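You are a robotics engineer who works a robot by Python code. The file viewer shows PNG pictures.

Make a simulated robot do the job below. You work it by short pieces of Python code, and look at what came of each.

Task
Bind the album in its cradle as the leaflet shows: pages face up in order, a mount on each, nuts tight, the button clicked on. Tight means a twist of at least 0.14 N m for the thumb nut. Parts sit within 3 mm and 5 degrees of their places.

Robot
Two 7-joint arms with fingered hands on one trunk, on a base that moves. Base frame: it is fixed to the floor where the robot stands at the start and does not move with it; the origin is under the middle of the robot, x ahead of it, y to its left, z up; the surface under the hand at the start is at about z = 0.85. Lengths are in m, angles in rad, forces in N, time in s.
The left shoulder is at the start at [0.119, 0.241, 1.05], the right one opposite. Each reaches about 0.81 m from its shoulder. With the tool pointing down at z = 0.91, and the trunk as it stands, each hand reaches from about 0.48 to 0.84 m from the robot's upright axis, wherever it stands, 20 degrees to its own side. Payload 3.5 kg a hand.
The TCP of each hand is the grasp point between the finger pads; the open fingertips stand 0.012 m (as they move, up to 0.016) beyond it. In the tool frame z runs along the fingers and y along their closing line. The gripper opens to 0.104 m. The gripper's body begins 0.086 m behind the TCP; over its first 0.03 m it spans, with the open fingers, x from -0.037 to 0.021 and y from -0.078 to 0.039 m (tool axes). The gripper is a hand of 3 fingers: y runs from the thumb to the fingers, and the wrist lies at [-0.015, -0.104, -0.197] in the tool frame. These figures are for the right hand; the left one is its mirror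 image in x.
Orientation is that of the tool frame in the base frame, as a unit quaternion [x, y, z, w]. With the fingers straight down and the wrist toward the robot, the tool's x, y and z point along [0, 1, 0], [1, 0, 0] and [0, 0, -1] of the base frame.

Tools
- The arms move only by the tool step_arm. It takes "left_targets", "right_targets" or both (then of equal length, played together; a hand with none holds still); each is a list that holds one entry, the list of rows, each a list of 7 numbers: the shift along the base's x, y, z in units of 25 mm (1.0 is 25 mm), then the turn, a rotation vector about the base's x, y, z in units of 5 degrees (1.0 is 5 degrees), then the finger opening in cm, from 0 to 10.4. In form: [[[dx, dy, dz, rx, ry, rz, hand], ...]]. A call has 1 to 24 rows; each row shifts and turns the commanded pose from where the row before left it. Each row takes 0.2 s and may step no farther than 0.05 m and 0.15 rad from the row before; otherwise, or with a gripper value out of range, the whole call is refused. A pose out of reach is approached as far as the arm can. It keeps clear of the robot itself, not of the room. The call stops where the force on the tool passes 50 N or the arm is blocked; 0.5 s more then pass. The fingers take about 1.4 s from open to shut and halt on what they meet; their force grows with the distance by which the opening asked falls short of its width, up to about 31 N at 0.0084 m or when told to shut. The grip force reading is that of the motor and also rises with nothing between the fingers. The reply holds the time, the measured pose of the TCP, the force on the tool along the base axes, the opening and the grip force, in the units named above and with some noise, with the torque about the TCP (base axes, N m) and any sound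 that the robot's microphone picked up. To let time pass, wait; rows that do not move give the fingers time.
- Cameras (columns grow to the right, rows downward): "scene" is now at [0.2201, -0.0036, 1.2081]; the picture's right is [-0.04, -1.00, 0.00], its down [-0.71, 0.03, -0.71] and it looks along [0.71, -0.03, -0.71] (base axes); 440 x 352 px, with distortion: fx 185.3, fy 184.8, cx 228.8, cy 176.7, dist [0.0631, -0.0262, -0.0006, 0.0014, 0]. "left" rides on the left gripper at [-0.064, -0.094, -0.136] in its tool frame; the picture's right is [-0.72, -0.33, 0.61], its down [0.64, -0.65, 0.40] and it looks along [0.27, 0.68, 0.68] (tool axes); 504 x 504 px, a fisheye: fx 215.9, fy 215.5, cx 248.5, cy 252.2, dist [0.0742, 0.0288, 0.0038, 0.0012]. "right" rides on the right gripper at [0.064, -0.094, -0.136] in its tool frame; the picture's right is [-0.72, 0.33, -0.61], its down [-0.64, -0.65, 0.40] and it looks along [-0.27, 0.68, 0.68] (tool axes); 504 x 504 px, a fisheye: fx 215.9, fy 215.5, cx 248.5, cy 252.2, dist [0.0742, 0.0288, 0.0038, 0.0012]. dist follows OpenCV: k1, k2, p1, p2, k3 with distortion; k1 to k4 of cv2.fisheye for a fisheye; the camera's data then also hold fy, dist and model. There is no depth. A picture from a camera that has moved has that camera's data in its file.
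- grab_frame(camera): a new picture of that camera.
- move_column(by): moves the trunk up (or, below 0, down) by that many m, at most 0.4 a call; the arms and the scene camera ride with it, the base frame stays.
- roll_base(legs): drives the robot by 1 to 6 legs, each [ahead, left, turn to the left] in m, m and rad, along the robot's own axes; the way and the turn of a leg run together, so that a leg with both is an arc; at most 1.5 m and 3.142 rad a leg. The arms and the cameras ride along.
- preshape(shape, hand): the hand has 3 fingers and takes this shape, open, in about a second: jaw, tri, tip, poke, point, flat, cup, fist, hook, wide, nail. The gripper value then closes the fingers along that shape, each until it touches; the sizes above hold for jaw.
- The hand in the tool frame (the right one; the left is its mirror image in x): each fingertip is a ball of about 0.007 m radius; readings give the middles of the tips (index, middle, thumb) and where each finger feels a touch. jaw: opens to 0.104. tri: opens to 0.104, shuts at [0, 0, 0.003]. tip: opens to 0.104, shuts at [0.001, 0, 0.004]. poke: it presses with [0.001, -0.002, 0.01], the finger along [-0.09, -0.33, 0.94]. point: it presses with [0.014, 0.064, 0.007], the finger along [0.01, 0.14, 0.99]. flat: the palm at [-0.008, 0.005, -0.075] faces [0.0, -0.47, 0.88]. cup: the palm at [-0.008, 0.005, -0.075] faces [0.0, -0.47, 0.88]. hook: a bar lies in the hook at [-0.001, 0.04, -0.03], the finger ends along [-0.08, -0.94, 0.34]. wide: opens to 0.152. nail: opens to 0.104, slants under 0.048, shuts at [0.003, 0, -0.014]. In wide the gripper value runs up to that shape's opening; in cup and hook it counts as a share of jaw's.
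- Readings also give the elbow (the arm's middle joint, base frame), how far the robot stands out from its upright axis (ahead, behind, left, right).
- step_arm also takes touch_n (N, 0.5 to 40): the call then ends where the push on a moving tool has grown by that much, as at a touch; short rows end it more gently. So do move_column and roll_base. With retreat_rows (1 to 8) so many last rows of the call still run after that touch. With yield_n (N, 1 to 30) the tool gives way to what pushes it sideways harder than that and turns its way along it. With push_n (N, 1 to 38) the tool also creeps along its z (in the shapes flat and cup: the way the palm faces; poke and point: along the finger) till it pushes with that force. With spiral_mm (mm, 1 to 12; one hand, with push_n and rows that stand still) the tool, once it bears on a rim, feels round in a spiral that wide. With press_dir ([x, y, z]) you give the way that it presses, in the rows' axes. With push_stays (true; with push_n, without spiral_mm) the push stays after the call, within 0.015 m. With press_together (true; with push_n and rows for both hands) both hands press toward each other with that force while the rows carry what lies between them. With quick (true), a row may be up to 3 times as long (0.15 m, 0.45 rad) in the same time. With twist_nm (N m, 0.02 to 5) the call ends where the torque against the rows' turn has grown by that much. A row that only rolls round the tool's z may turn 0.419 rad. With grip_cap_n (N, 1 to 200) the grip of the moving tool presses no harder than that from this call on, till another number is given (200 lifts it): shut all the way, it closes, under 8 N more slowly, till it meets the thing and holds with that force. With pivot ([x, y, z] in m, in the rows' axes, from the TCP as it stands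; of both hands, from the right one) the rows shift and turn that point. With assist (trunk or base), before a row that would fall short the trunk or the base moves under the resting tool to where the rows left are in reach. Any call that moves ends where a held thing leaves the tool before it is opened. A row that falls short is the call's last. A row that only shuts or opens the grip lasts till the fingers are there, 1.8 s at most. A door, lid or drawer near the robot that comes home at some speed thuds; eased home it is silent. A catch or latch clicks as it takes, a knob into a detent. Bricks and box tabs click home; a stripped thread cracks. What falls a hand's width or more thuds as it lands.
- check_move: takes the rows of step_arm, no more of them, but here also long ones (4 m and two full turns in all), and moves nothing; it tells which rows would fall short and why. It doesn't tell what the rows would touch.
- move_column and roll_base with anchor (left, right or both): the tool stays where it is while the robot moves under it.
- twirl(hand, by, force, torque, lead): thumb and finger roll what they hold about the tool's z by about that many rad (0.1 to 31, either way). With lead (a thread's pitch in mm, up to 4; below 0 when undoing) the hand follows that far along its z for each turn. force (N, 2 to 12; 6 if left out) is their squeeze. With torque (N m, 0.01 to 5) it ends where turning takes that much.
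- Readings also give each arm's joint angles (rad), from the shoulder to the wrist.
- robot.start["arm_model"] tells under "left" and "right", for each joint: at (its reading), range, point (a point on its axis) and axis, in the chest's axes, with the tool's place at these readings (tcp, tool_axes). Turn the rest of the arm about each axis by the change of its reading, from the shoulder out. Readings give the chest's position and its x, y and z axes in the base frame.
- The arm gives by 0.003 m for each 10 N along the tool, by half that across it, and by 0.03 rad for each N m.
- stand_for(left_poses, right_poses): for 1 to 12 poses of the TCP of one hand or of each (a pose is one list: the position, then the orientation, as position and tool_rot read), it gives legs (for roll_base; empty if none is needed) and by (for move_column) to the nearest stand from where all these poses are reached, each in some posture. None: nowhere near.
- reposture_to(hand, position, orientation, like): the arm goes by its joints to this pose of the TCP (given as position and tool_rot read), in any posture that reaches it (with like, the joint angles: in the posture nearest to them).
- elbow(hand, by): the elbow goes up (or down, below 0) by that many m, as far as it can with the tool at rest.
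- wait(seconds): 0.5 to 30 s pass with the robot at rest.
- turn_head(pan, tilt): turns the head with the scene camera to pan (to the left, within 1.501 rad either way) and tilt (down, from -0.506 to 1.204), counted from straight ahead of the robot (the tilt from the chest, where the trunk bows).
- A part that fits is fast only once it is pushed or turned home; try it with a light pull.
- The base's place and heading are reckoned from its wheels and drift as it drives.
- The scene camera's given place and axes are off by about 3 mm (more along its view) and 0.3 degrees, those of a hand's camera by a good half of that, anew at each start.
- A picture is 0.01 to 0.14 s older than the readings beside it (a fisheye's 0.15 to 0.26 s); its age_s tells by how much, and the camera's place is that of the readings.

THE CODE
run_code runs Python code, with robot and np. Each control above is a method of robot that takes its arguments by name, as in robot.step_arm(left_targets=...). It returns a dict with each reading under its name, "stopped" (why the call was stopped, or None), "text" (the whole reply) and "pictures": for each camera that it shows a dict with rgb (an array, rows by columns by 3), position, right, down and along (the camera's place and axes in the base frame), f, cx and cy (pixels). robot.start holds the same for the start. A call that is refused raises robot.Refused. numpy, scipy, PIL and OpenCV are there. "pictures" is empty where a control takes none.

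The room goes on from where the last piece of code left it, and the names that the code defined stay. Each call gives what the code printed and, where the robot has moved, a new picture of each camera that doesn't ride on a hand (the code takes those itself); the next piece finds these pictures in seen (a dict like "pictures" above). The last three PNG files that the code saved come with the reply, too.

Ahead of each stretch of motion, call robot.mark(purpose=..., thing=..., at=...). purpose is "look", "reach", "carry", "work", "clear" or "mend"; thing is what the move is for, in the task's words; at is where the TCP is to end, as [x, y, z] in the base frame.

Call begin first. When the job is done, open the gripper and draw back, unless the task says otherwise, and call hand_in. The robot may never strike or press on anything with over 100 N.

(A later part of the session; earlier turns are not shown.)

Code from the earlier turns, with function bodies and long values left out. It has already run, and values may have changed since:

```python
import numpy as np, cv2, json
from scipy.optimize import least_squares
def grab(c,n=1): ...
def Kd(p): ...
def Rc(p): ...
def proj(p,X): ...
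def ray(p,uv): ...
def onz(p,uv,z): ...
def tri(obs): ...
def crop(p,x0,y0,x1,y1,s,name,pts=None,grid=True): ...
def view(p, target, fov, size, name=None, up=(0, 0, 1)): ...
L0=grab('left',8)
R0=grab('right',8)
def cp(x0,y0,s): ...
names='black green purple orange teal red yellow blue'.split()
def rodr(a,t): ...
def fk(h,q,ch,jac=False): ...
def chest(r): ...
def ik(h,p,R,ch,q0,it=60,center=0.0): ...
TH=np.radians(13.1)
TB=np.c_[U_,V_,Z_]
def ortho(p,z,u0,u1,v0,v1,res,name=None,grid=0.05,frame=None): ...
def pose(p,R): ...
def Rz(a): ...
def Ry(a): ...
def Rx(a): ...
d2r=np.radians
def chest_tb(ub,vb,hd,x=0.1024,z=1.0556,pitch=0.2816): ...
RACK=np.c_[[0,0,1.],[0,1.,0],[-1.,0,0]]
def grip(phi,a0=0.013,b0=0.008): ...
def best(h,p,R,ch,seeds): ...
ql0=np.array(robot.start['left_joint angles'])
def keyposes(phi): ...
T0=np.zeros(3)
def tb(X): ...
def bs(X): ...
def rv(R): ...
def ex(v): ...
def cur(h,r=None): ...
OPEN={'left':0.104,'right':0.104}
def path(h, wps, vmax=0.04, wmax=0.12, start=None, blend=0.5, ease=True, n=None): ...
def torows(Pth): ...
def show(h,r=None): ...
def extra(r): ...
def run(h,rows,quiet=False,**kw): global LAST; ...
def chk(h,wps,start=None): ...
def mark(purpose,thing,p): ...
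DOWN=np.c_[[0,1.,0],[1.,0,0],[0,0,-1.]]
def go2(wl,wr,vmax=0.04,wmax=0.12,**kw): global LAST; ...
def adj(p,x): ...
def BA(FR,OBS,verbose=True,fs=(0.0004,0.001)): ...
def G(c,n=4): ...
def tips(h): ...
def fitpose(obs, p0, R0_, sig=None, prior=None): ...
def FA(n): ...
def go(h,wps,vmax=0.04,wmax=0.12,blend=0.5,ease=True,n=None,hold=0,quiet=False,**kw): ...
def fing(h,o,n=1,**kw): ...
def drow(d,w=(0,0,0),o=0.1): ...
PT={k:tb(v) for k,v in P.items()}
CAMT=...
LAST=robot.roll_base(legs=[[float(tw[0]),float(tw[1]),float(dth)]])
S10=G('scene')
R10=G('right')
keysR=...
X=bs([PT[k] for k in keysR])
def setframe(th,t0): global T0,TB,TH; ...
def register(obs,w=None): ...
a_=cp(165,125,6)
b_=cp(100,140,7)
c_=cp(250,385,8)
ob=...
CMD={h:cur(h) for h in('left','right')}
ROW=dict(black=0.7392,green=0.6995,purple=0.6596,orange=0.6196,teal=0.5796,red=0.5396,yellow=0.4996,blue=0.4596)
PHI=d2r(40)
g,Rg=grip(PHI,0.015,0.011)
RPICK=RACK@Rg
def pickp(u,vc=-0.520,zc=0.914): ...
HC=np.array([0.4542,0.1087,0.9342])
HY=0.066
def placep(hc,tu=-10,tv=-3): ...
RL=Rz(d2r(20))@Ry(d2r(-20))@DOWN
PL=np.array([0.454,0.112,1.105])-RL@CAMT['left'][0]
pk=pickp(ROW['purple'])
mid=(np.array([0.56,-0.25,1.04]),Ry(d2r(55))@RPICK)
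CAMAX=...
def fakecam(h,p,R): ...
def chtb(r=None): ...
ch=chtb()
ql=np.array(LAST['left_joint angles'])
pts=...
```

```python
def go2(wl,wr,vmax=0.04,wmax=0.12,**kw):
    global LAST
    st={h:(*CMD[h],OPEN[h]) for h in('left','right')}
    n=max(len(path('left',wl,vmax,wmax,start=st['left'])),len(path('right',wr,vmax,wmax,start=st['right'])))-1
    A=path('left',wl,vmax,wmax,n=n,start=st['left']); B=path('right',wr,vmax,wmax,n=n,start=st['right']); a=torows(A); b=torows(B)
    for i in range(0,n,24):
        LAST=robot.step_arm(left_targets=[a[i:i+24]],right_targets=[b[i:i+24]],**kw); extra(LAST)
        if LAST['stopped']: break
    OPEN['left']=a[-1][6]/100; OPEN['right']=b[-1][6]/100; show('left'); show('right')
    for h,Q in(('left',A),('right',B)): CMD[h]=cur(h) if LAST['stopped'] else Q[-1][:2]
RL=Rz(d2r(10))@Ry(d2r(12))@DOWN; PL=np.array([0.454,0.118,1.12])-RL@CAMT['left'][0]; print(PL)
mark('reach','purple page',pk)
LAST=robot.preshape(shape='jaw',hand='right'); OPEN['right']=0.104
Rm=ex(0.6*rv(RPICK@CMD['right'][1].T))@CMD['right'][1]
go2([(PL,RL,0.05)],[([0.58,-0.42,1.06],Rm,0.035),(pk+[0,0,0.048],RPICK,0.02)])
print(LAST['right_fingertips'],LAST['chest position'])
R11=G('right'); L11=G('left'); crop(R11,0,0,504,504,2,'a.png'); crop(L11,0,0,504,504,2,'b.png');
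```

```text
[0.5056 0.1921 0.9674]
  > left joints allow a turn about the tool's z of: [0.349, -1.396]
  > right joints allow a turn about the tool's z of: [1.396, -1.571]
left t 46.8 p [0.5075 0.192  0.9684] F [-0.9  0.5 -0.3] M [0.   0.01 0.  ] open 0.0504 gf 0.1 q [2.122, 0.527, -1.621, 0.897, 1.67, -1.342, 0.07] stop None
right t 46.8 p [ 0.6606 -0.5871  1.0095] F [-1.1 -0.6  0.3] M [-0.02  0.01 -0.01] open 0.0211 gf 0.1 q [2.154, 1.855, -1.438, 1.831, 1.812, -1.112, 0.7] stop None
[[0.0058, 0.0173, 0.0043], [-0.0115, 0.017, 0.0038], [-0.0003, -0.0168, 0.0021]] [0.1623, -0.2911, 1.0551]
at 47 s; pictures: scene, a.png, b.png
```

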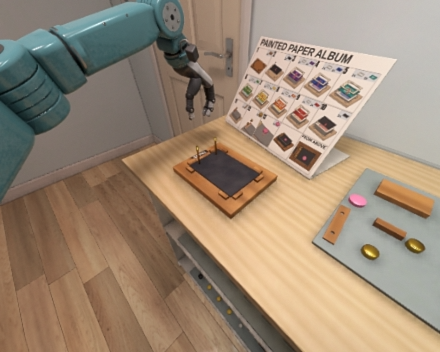

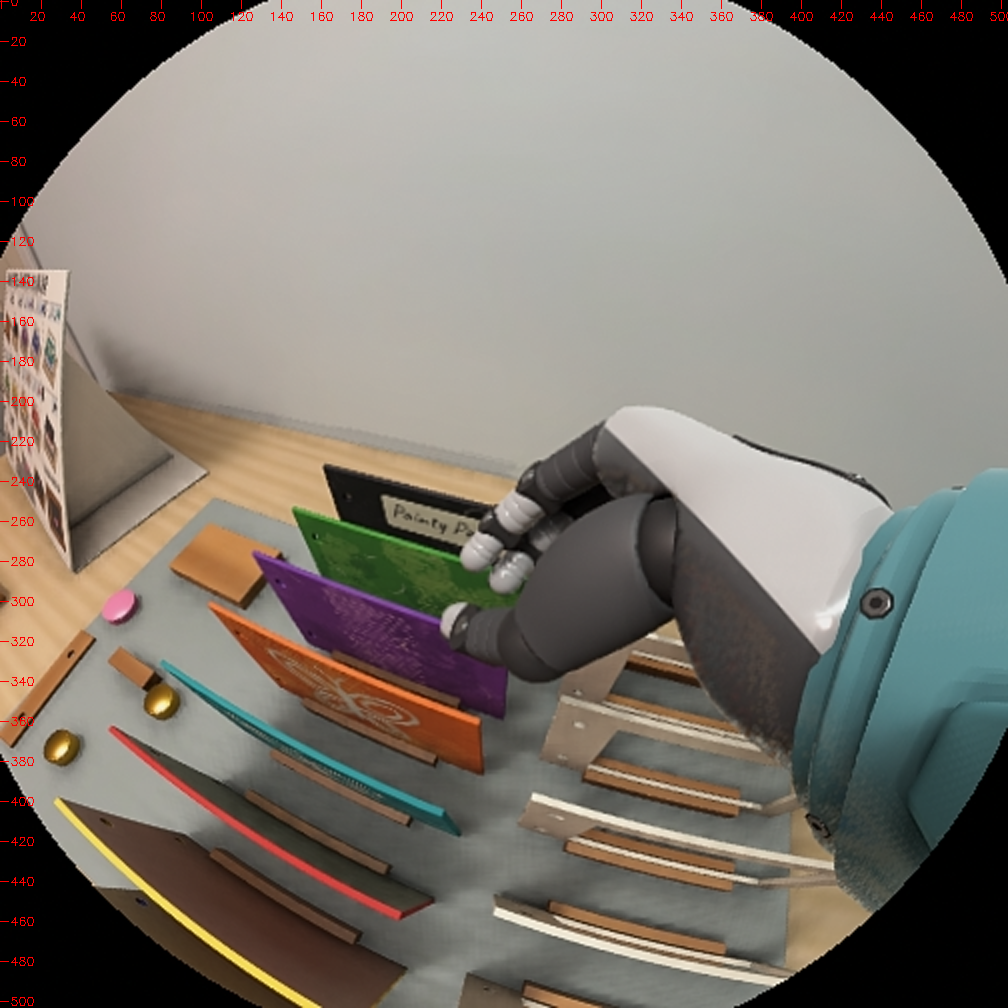

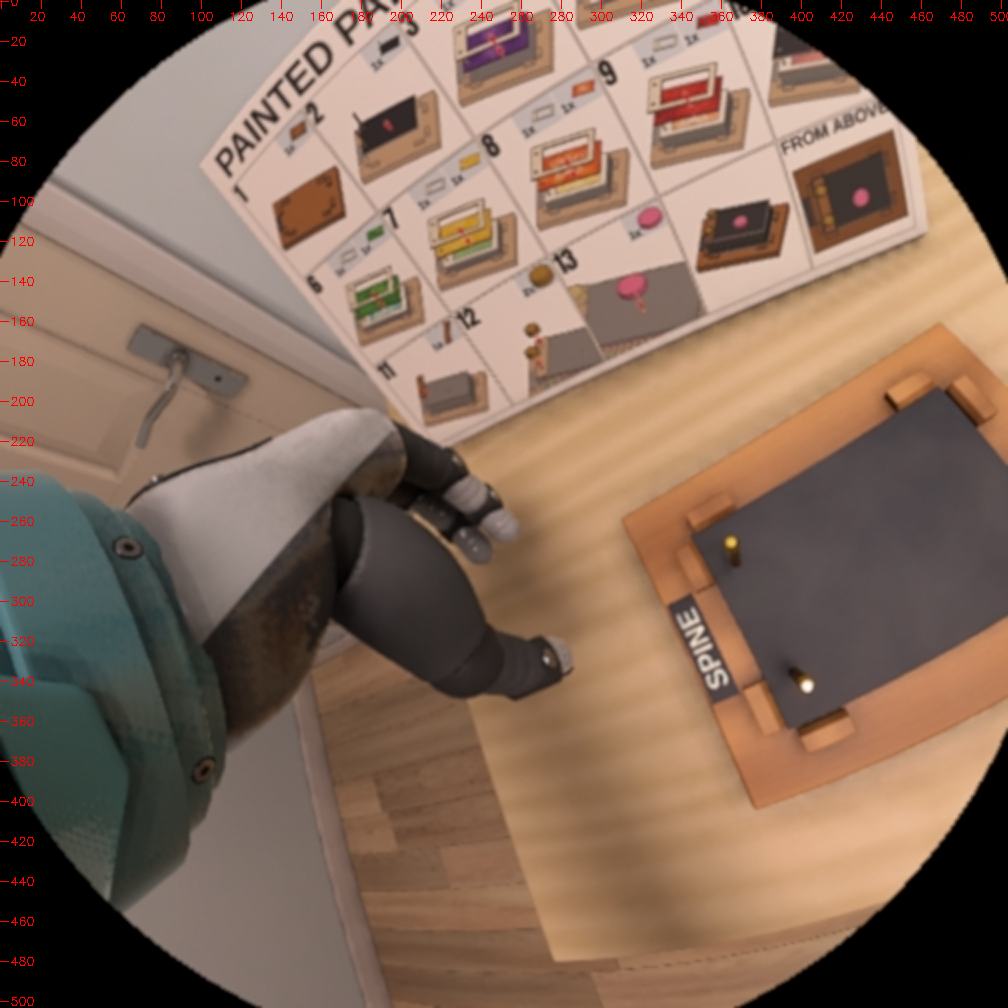

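```python
def sheetpts(pc,Rp,hx=0.055,hy=0.08,z=0.0015,step=0.01,holes=True):
    e=[[x,s*hy,z] for x in np.arange(-hx,hx+1e-6,2*hx/11) for s in(-1,1)]+[[s*hx,y,z] for y in np.arange(-hy,hy+1e-6,2*hy/16) for s in(-1,1)]
    if holes: e+=[[0.032,HY,z],[-0.032,HY,z]]
    return pc+np.array(e)@Rp.T
X=np.vstack([sheetpts(np.array([ROW[n],-0.520,0.914]),RACK) for n in ('purple','orange','red')]+[tips('right')])
crop(R11,40,220,300,480,5,'a.png',proj(R11,bs(X)))
crop(R11,220,300,430,504,6,'b.png');
```

```text
at 47 s; pictures: a.png, b.png
```

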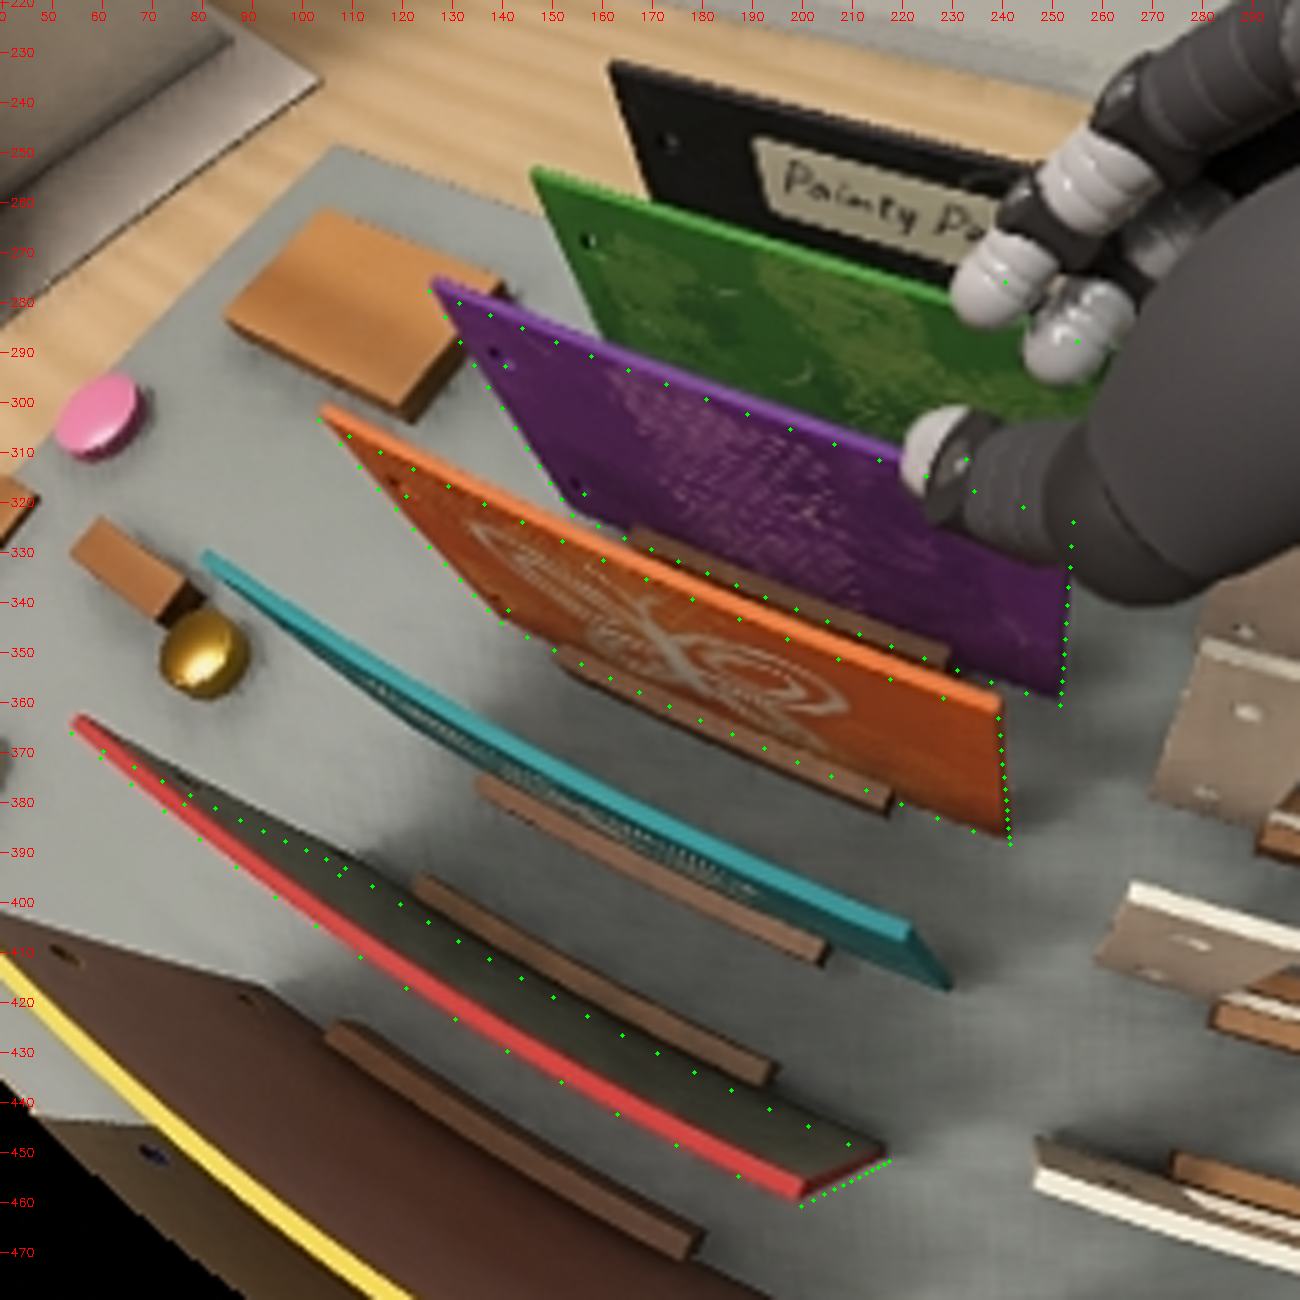

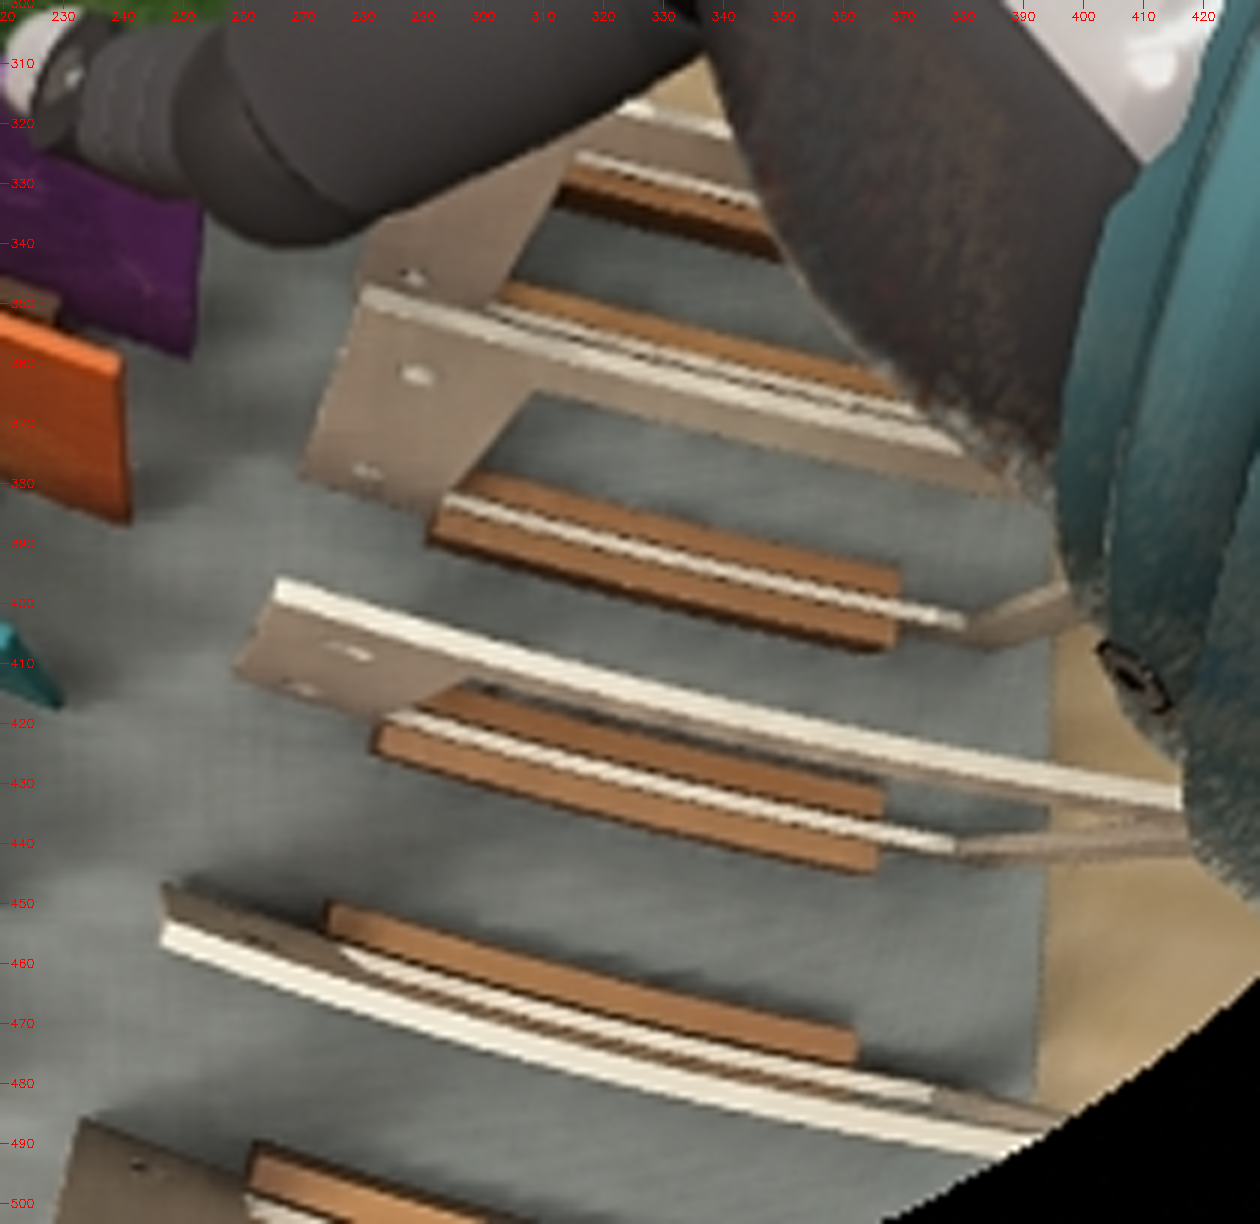

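```python
def refine(pic,obs,sp=0.002,sr=0.006,sig=0.5):
    M=bs(np.array([o[0] for o in obs])); uv=np.array([o[1] for o in obs])
    def res(x): return np.r_[((proj(adj(pic,x),M)-uv)/sig).ravel(),x[:3]/sp,x[3:]/sr]
    s=least_squares(res,np.zeros(6),x_scale=1e-3,loss='soft_l1'); q=adj(pic,s.x)
    return q,np.round(proj(q,M)-uv,1)
def onplane(pic,uv,p0,n):
    v=ray(pic,uv)@TB; c=tb(pic['position']); t=((np.array(p0)-c)@np.array(n))/(v@np.array(n)); return c+v*t[:,None]
a_=cp(40,220,5); b_=cp(220,300,6)
ob=[]
for n,tl,tr in(('green',(534,171),None),('purple',(434,281),None),('orange',(321,408),(1000,703)),('teal',(204,555),(908,931)),('red',(74,719),(801,1190))):
    ob.append(([ROW[n],-0.440,0.969],a_(*tl)))
    if tr: ob.append(([ROW[n],-0.600,0.969],a_(*tr)))
ob+=[([ROW['purple']-0.0015,-0.6,0.859],a_(1060,699)),([ROW['orange']-0.0015,-0.6,0.859],a_(1011,837)),([ROW['teal']-0.0015,-0.6,0.859],a_(952,991)),([ROW['black'],-0.4385,0.9732],a_(612,66)),(PT['mat_fl'],a_(338,145))]
Q,e=refine(R11,ob); print(e.tolist(),(tb(Q['position'])-tb(R11['position']))*1000,np.degrees(TB.T@rv(Rc(Q).T@Rc(R11))))
tl=onplane(Q,[b_(361,294),b_(275,588),b_(162,935)],[0,0,0.969],[0,0,1]); print(tl)
print('thick',onplane(Q,[b_(278,577),b_(273,599),b_(165,923),b_(160,946)],[0,0,0.969],[0,0,1]))
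print('top edge',onplane(Q,[b_(950,439),b_(1170,798),b_(1000,1143)],[0,0,0.969],[0,0,1]))
u=tl[0,0]-0.0013
print('window',onplane(Q,[b_(535,392),b_(443,503),b_(962,627),b_(298,476),b_(416,375),b_(368,470),b_(1000,498),b_(995,646)],[u,0,0],[1,0,0]))
print('page holes',onplane(Q,[a_(500,359),a_(580,489)],[ROW['purple'],0,0],[1,0,0]))
print('rail',onplane(Q,[b_(436,528),b_(898,640),b_(478,468),b_(901,569)],[0,0,0.870],[0,0,1]))
print('black thick',onplane(Q,[a_(613,59),a_(610,72),a_(437,275),a_(430,286)],[0,0,0.972],[0,0,1]))
crop(L11,300,220,440,390,7,'a.png');
```

```text
[[-0.5, -0.2], [-0.2, -0.2], [0.5, 0.1], [-0.1, 0.1], [-0.1, -0.0], [0.2, 0.0], [0.3, 0.1], [0.2, -0.2], [0.0, 0.2], [-0.4, 0.5], [-0.1, 0.2], [-0.3, -0.4], [0.3, 0.1]] [-0.3713 -0.8    -0.7679] [0.0413 0.1097 0.1019]
[[ 0.6409 -0.6296  0.969 ]
 [ 0.597  -0.6299  0.969 ]
 [ 0.5528 -0.6299  0.969 ]]
thick [[ 0.5985 -0.6298  0.969 ]
 [ 0.5956 -0.63    0.969 ]
 [ 0.5542 -0.6298  0.969 ]
 [ 0.5516 -0.6301  0.969 ]]
top edge [[ 0.6412 -0.7205  0.969 ]
 [ 0.5966 -0.7554  0.969 ]
 [ 0.553  -0.7331  0.969 ]]
window [[ 0.6396 -0.6602  0.9526]
 [ 0.6396 -0.66    0.8746]
 [ 0.6396 -0.7736  0.8739]
 [ 0.6396 -0.6302  0.8616]
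 [ 0.6396 -0.6422  0.9456]
 [ 0.6396 -0.6429  0.8829]
 [ 0.6396 -0.7373  0.9536]
 [ 0.6396 -0.787   0.8637]]
page holes [[ 0.6596 -0.4492  0.9421]
 [ 0.6596 -0.4489  0.876 ]]
rail [[ 0.6353 -0.6604  0.87  ]
 [ 0.6353 -0.7612  0.87  ]
 [ 0.6501 -0.666   0.87  ]
 [ 0.6503 -0.7609  0.87  ]]
black thick [[ 0.7425 -0.4366  0.972 ]
 [ 0.7374 -0.4393  0.972 ]
 [ 0.6597 -0.4429  0.972 ]
 [ 0.6563 -0.4435  0.972 ]]
at 47 s; pictures: a.png
```

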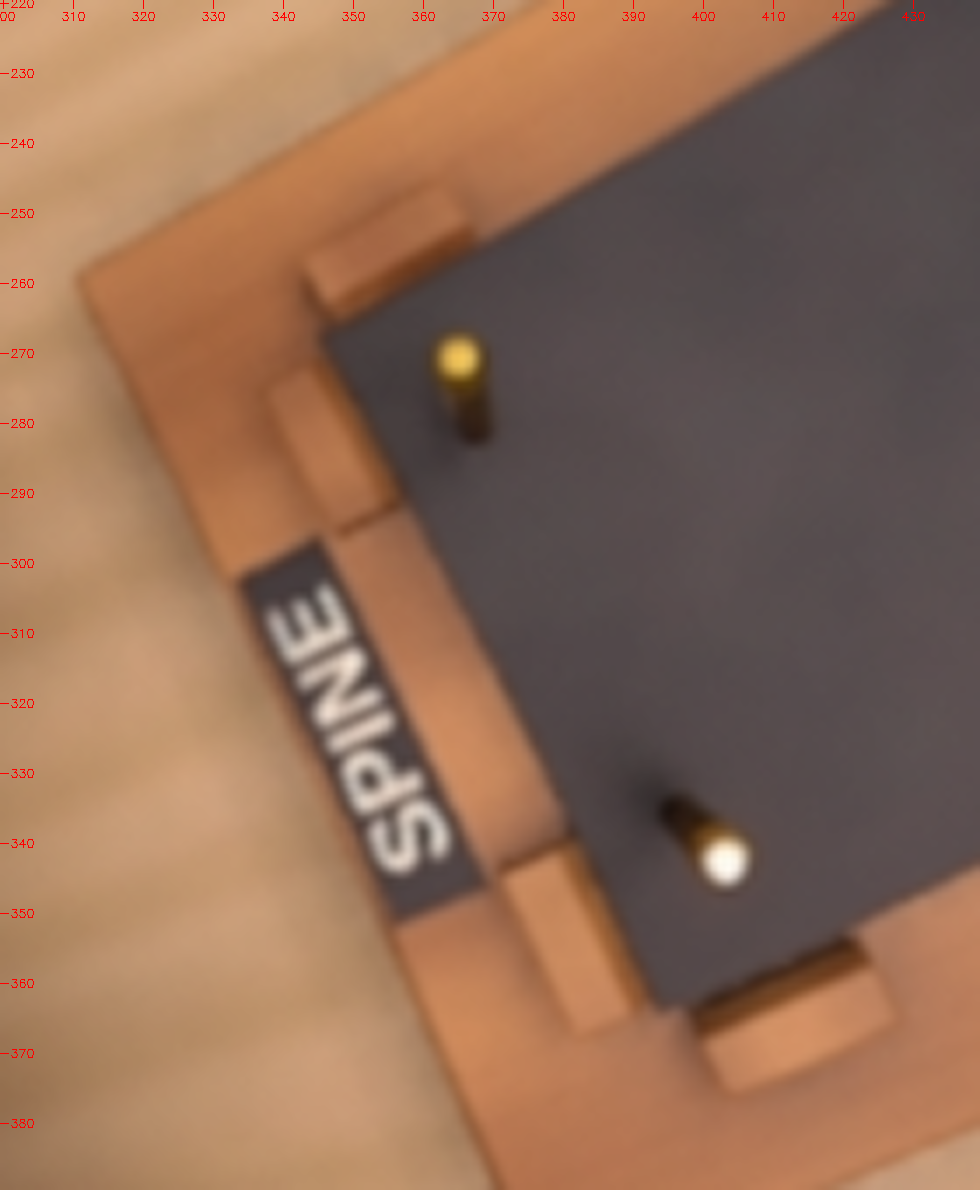

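```python
MROW=[0.4646+0.0441*k for k in range(7)]; HY=0.067
mark('reach','purple page',pk)
go('right',[(pk+[-0.0005,0.0005,0],RPICK,0.015)],vmax=0.012,touch_n=4)
print(tips('right'))
R12=G('right'); crop(R12,100,200,340,440,5,'a.png');
```

```text
> right joints allow a turn about the tool's z of: [2.443, -1.396]
right t 49.1 p [ 0.658  -0.5866  0.9616] F [-0.4  0.3  0.3] M [-0.01  0.02  0.01] open 0.0159 gf 0.0 q [2.098, 1.915, -1.552, 1.883, 1.812, -0.951, 0.648] stop None
   err mm [-1.0846  0.1564  0.9188] deg [-0.2043  0.0899  0.071 ]
[[ 0.6725 -0.5798  0.9625]
 [ 0.673  -0.5934  0.9516]
 [ 0.6422 -0.5846  0.9591]]
at 49 s; pictures: scene, a.png
```

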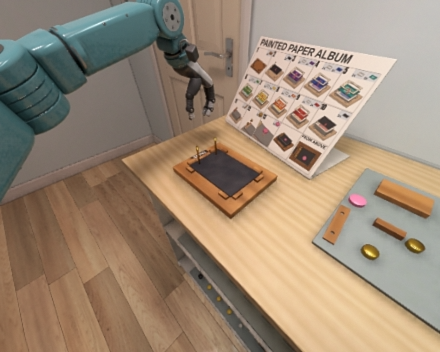

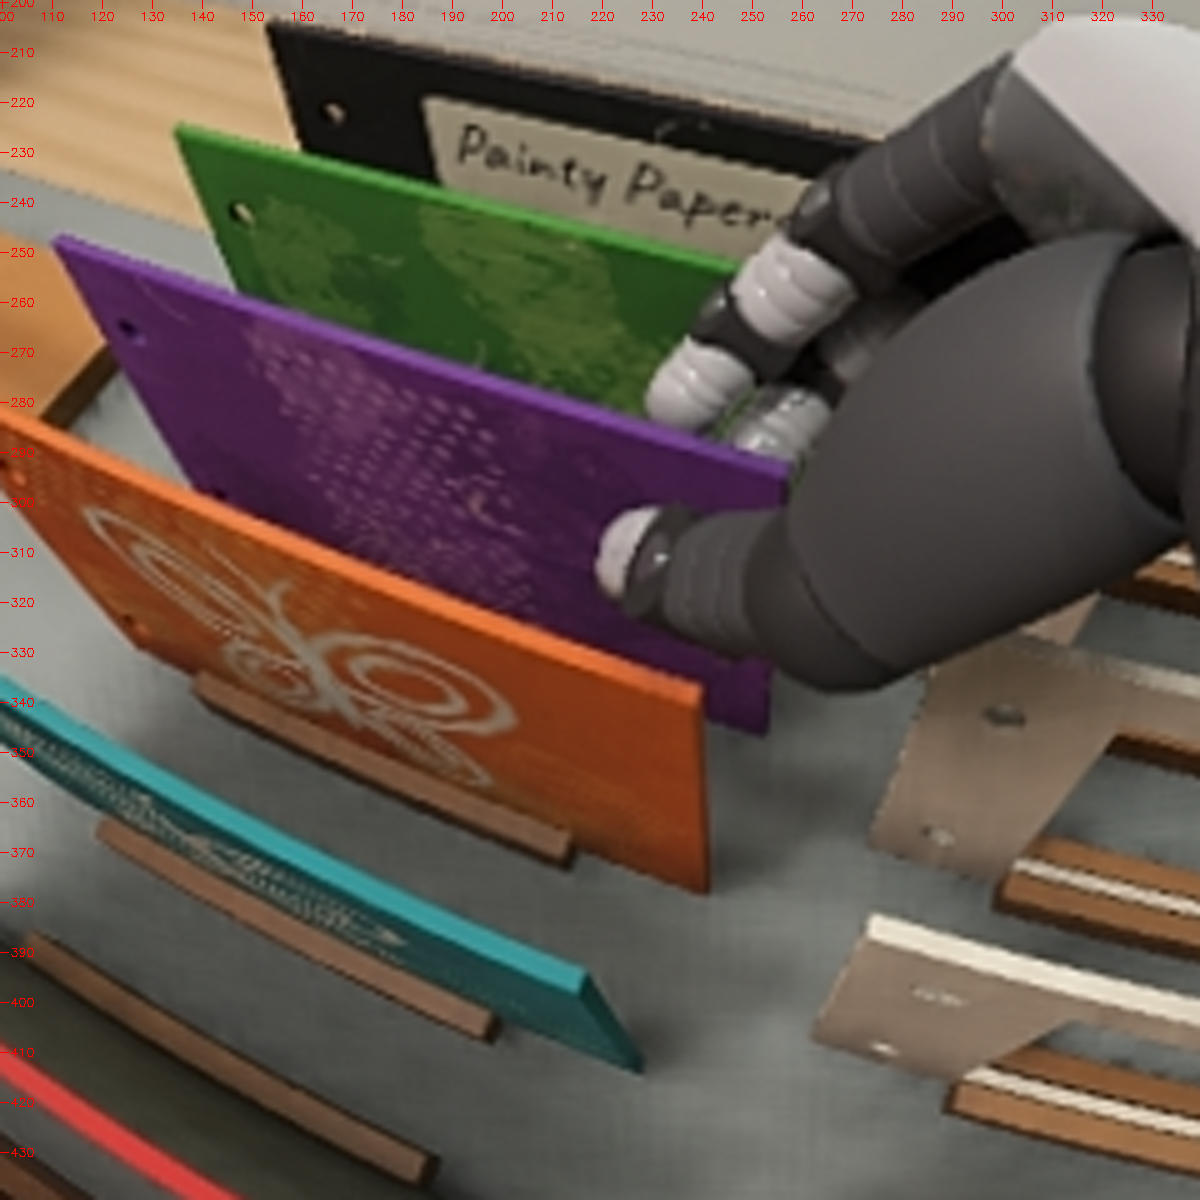

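```python
go('right',[(CMD['right'][0]+[0.0012,0.003,-0.003],RPICK,0.011)],n=1,ease=False,quiet=True)
fing('right',0.0,2,grip_cap_n=200); print(LAST['right_fingertips'])
R13=G('right')
mark('carry','purple page',placep(HC)[0])
go('right',[(CMD['right'][0]+[0,0,0.022],RPICK,0.0)],vmax=0.015); print(LAST['right_fingertips'])
R14=G('right'); crop(R13,100,200,340,440,5,'a.png'); crop(R14,100,200,340,440,5,'b.png');
```

```text
> left_mean force: [0.15, 0.13, -0.31]
  > right_mean force: [0.23, 0.1, -0.13]
  > right_touch: [-, [-0.0114, -0.0018, 0.0038], [-0.0002, -0.0064, 0.0023]]
  > right joints allow a turn about the tool's z of: [2.443, -1.396]
right t 50.6 p [ 0.6608 -0.5828  0.9588] F [ 0.1 -0.3  0. ] M [-0.    0.03  0.  ] open 0.0082 gf 23.2 q [2.093, 1.909, -1.56, 1.887, 1.806, -0.937, 0.653] stop None
[[0.0065, 0.0149, 0.0043], [-0.011, 0.005, 0.0052], [-0.0004, -0.0129, 0.0027]]
  > right_touch: [[0.0073, 0.0018, 0.0008], [-0.0082, 0.0004, 0.0032], [0.0009, -0.0012, 0.0005]]
  > right joints allow a turn about the tool's z of: [1.571, -1.396]
right t 51.6 p [ 0.6603 -0.5834  0.9797] F [-0.6 -0.7 -1.3] M [0. 0. 0.] open 0.0055 gf 30.5 q [2.155, 1.888, -1.536, 1.873, 1.794, -1.021, 0.684] stop None
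   err mm [0.0154 0.306  0.0188] deg [-0.1802  0.0591  0.1557]
[[0.0058, 0.006, 0.0016], [-0.0084, 0.0052, 0.0027], [0.0018, -0.0059, -0.0002]]
at 52 s; pictures: scene, a.png, b.png
```

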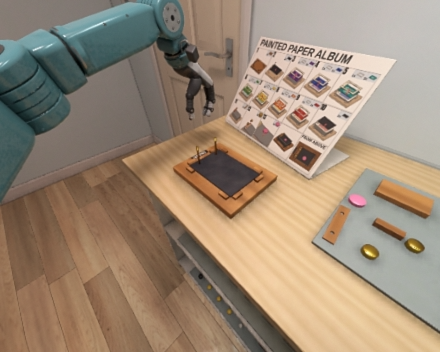

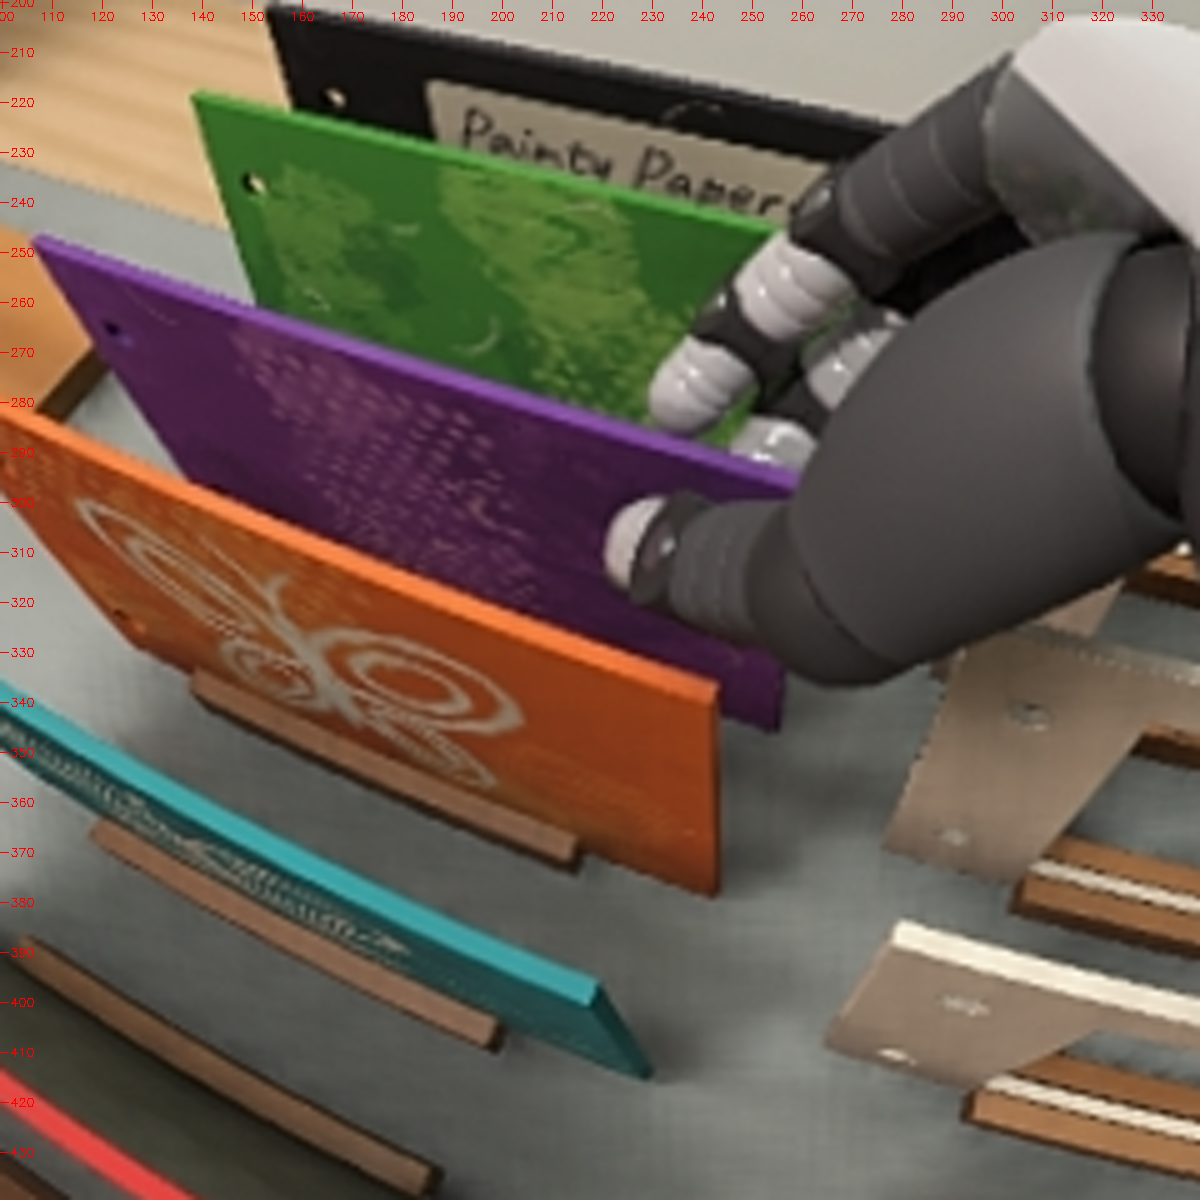

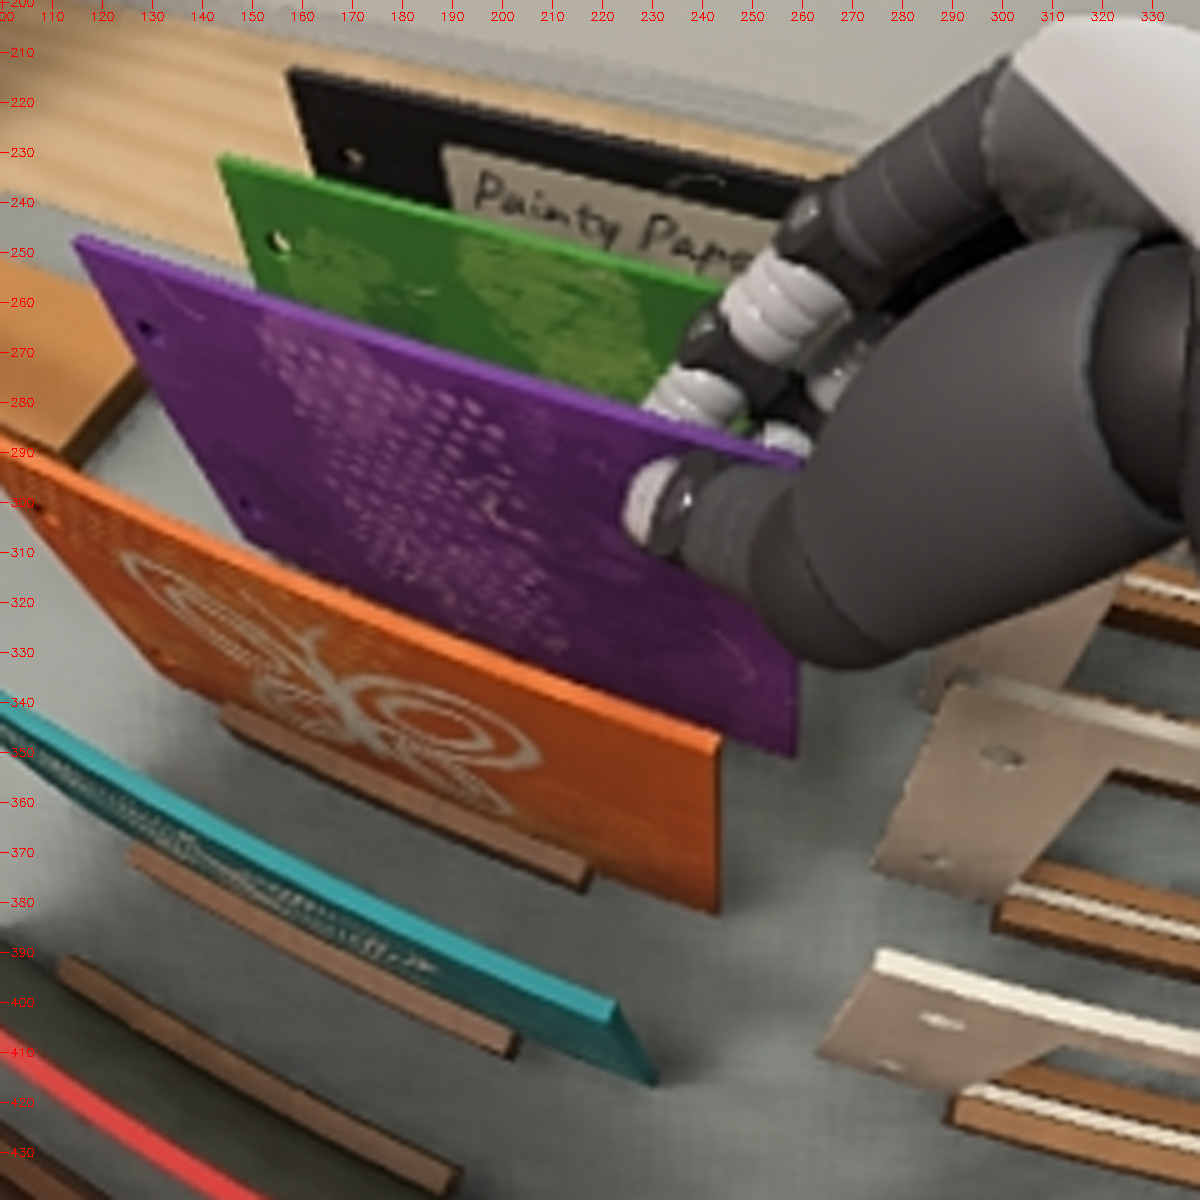

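```python
LF0=np.array([0.609,-0.133,0.852]); LFa=np.array([0.693,0.286,0.852])-LF0; LFb=np.array([0.75,-0.162,1.118])-LF0
def d_leaf(X):
    a=np.clip((X-LF0)@LFa/(LFa@LFa),0,1); b=np.clip((X-LF0)@LFb/(LFb@LFb),0,1)
    return np.linalg.norm(X-(LF0+a[:,None]*LFa+b[:,None]*LFb),axis=1)
def d_box(X,lo,hi): return np.linalg.norm(np.maximum(np.maximum(np.array(lo)-X,X-np.array(hi)),0),axis=1)
INRACK={n:(ROW[n],-0.6,-0.44,0.969) for n in ROW}; INRACK['black']=(ROW['black'],-0.601,-0.438,0.974)
INRACK.update({'m%d'%k:(MROW[k],-0.79,-0.63,0.969) for k in range(7)}); del INRACK['purple']
HANDS=np.array([[0.006,0.008,0.004,0.009],[-0.011,0.008,0.004,0.009],[0,-0.009,0.003,0.01],[0.008,0.04,-0.035,0.011],[-0.013,0.04,-0.035,0.011],[0,0.025,-0.08,0.025],[0,-0.04,-0.04,0.016],[-0.01,-0.045,-0.11,0.045],[0.07,-0.103,-0.145,0.024],[-0.015,-0.104,-0.197,0.055]])
def clearance(Pth,hold=None,skip=0):
    out={}
    for i,(p,R,o) in enumerate(Pth[skip:]):
        X=p+HANDS[:,:3]@R.T; rad=HANDS[:,3]; sets=[('hand',X,rad)]
        if hold is not None: S=sheetpts(p+R@hold[0],R@hold[1],z=0); sets.append(('sheet',S,0.0015))
        for nm,X,rad in sets:
            ds={'leaf':d_leaf(X)-rad,'rack':np.min([d_box(X,[u-.002,v0,0.85],[u+.002,v1,zt]) for u,v0,v1,zt in INRACK.values()]+[np.ones(len(X))],axis=0)-rad,'table':X[:,2]-0.885-rad}
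            for k,d in ds.items():
                if d.min()<out.get(nm+'-'+k,(9,))[0]: out[nm+'-'+k]=(round(float(d.min()),3),i+skip)
    return out
def holdof(pc,Rp,h='right'):
    p,R=cur(h); return R.T@(pc-p),R.T@Rp
HOLD=holdof(np.array([0.660,-0.520,0.935]),RACK); print(HOLD[0])
p=CMD['right'][0]
W=[([p[0]-0.003,-0.45,1.085],RPICK,0),([0.56,-0.27,1.04],Ry(d2r(65))@RPICK,0)]
print(clearance(path('right',W+[(*placep(HC+[0,-0.035,0.03]),0)],start=(*CMD['right'],0)),HOLD))
go('right',W,vmax=0.035,wmax=0.11); print(LAST['right_fingertips'],tb(LAST['right_elbow']))
R15=G('right'); S15=G('scene'); crop(R15,80,200,340,440,5,'a.png',proj(R15,bs(sheetpts(cur('right')[0]+cur('right')[1]@HOLD[0],cur('right')[1]@HOLD[1]))));
```

```text
[ 0.0201 -0.0001  0.075 ]
{'hand-leaf': (0.049, 21), 'hand-rack': (0.02, 0), 'hand-table': (0.059, 21), 'sheet-leaf': (0.111, 11), 'sheet-rack': (0.01, 6), 'sheet-table': (-0.007, 0)}
  > right_touch: [[0.0075, 0.002, 0.0018], [-0.0079, -0.0004, 0.0027], [0.0018, -0.0019, 0.0012]]
  > right joints allow a turn about the tool's z of: [0.873, -3.316]
right t 55.4 p [ 0.5597 -0.2699  1.0399] F [-0.3  0.2  0. ] M [-0.02 -0.01  0.03] open 0.0045 gf 31.0 q [2.107, 0.935, -1.445, 1.538, 2.236, -1.517, 1.763] stop None
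   err mm [-0.2946  0.0567 -0.1   ] deg [0.1261 0.2048 0.2313]
[[0.0053, 0.0064, 0.0027], [-0.0096, 0.0027, 0.0032], [0.0026, -0.0053, 0.0001]] [ 0.5068 -0.6318  1.1007]
at 55 s; pictures: scene, a.png
```

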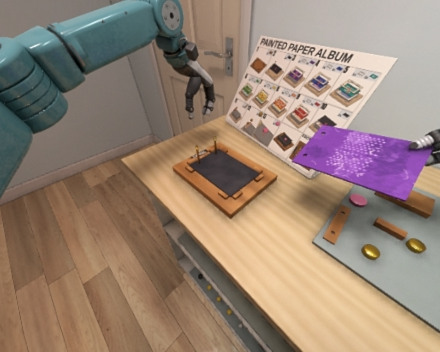

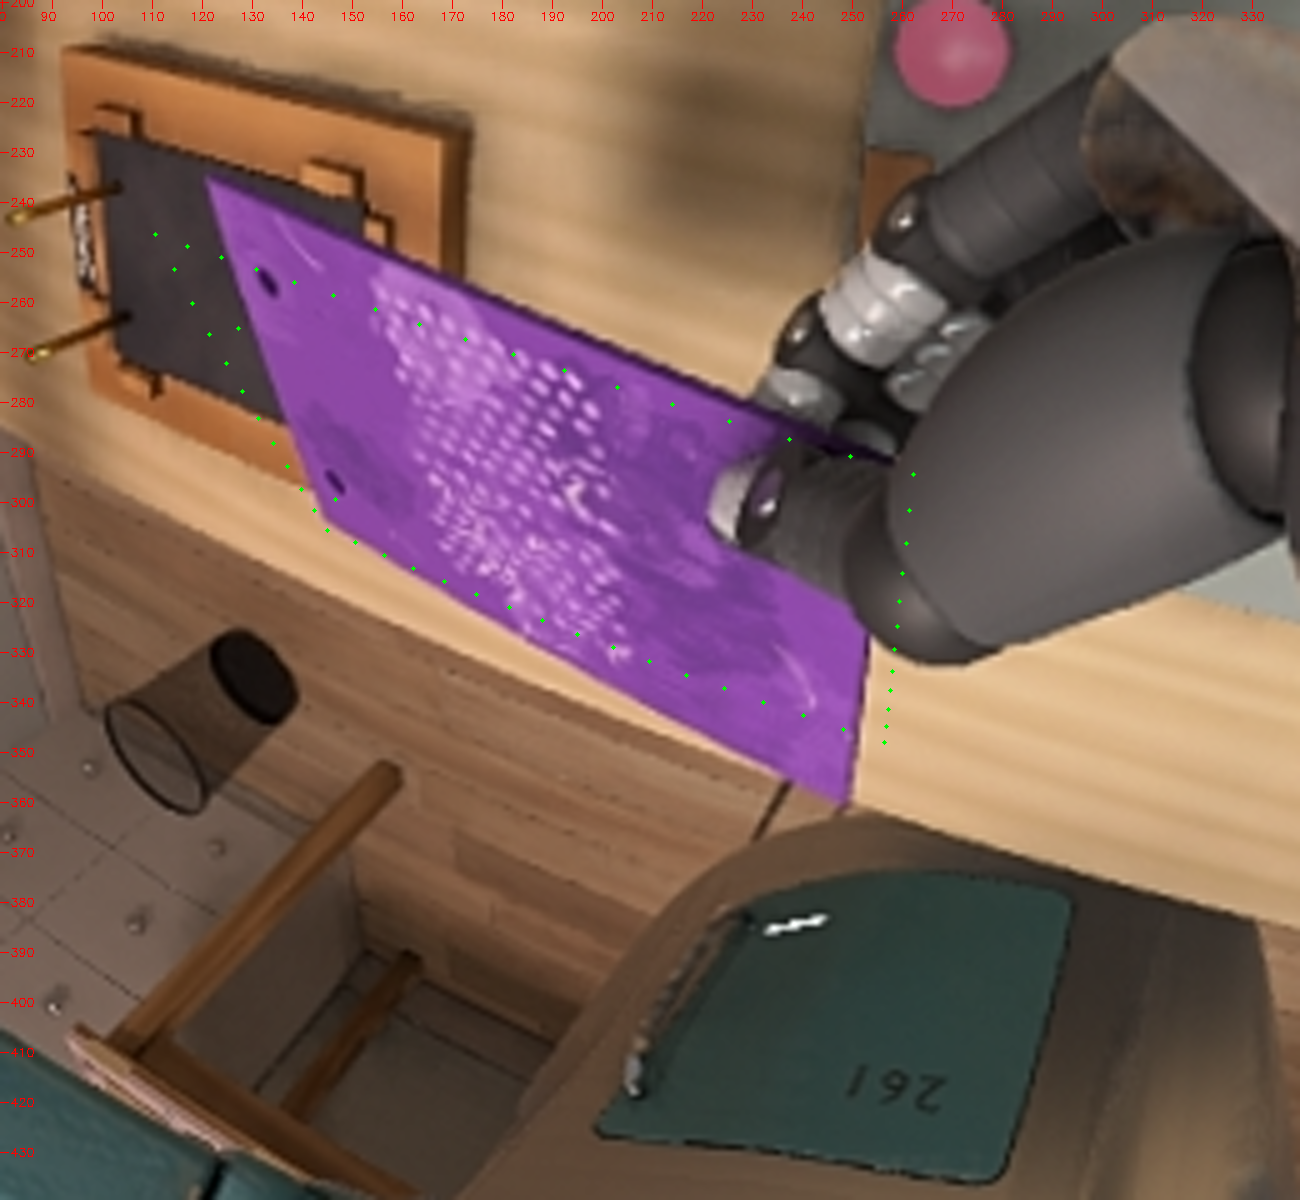

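```python
def samp(img,uv):
    uv=np.asarray(uv,np.float32); sh=uv.shape[:-1]
    return cv2.remap(img.astype(np.float32),uv.reshape(-1,1,2)[...,0],uv.reshape(-1,1,2)[...,1],cv2.INTER_CUBIC).reshape(*sh,3)
a_=cp(80,200,5)
ob=[(R15,(0.055,0.08,0.0015),a_(205,181)),(R15,(-0.055,0.08,0.0015),a_(324,520)),(R15,(-0.055,-0.08,0.0015),a_(848,806)),(R15,(0.032,HY,0.001),a_(267,282)),(R15,(-0.032,HY,0.001),a_(336,484))]
p,R=cur('right'); pc,Rp,e=fitpose(ob,p+R@HOLD[0],R@HOLD[1]); H2=holdof(pc,Rp); print(H2[0],np.degrees(rv(H2[1]@HOLD[1].T)),e.ravel())
crop(S15,285,110,440,215,8,'a.png',proj(S15,bs(sheetpts(pc,Rp))))
print(H2[1].T@(np.array(LAST['right_touch'])-H2[0]).T)
```

```text
[ 0.0231 -0.0012  0.0739] [ 1.5369 -0.5077 10.7864] [-0.3 -0.2 -0.   0.2 -0.1 -0.   0.3  0.3  0.  -0.3]
[[ 0.0454  0.0346  0.0417]
 [-0.058  -0.0693 -0.0632]
 [-0.0044 -0.0049 -0.0016]]
at 55 s; pictures: a.png
```

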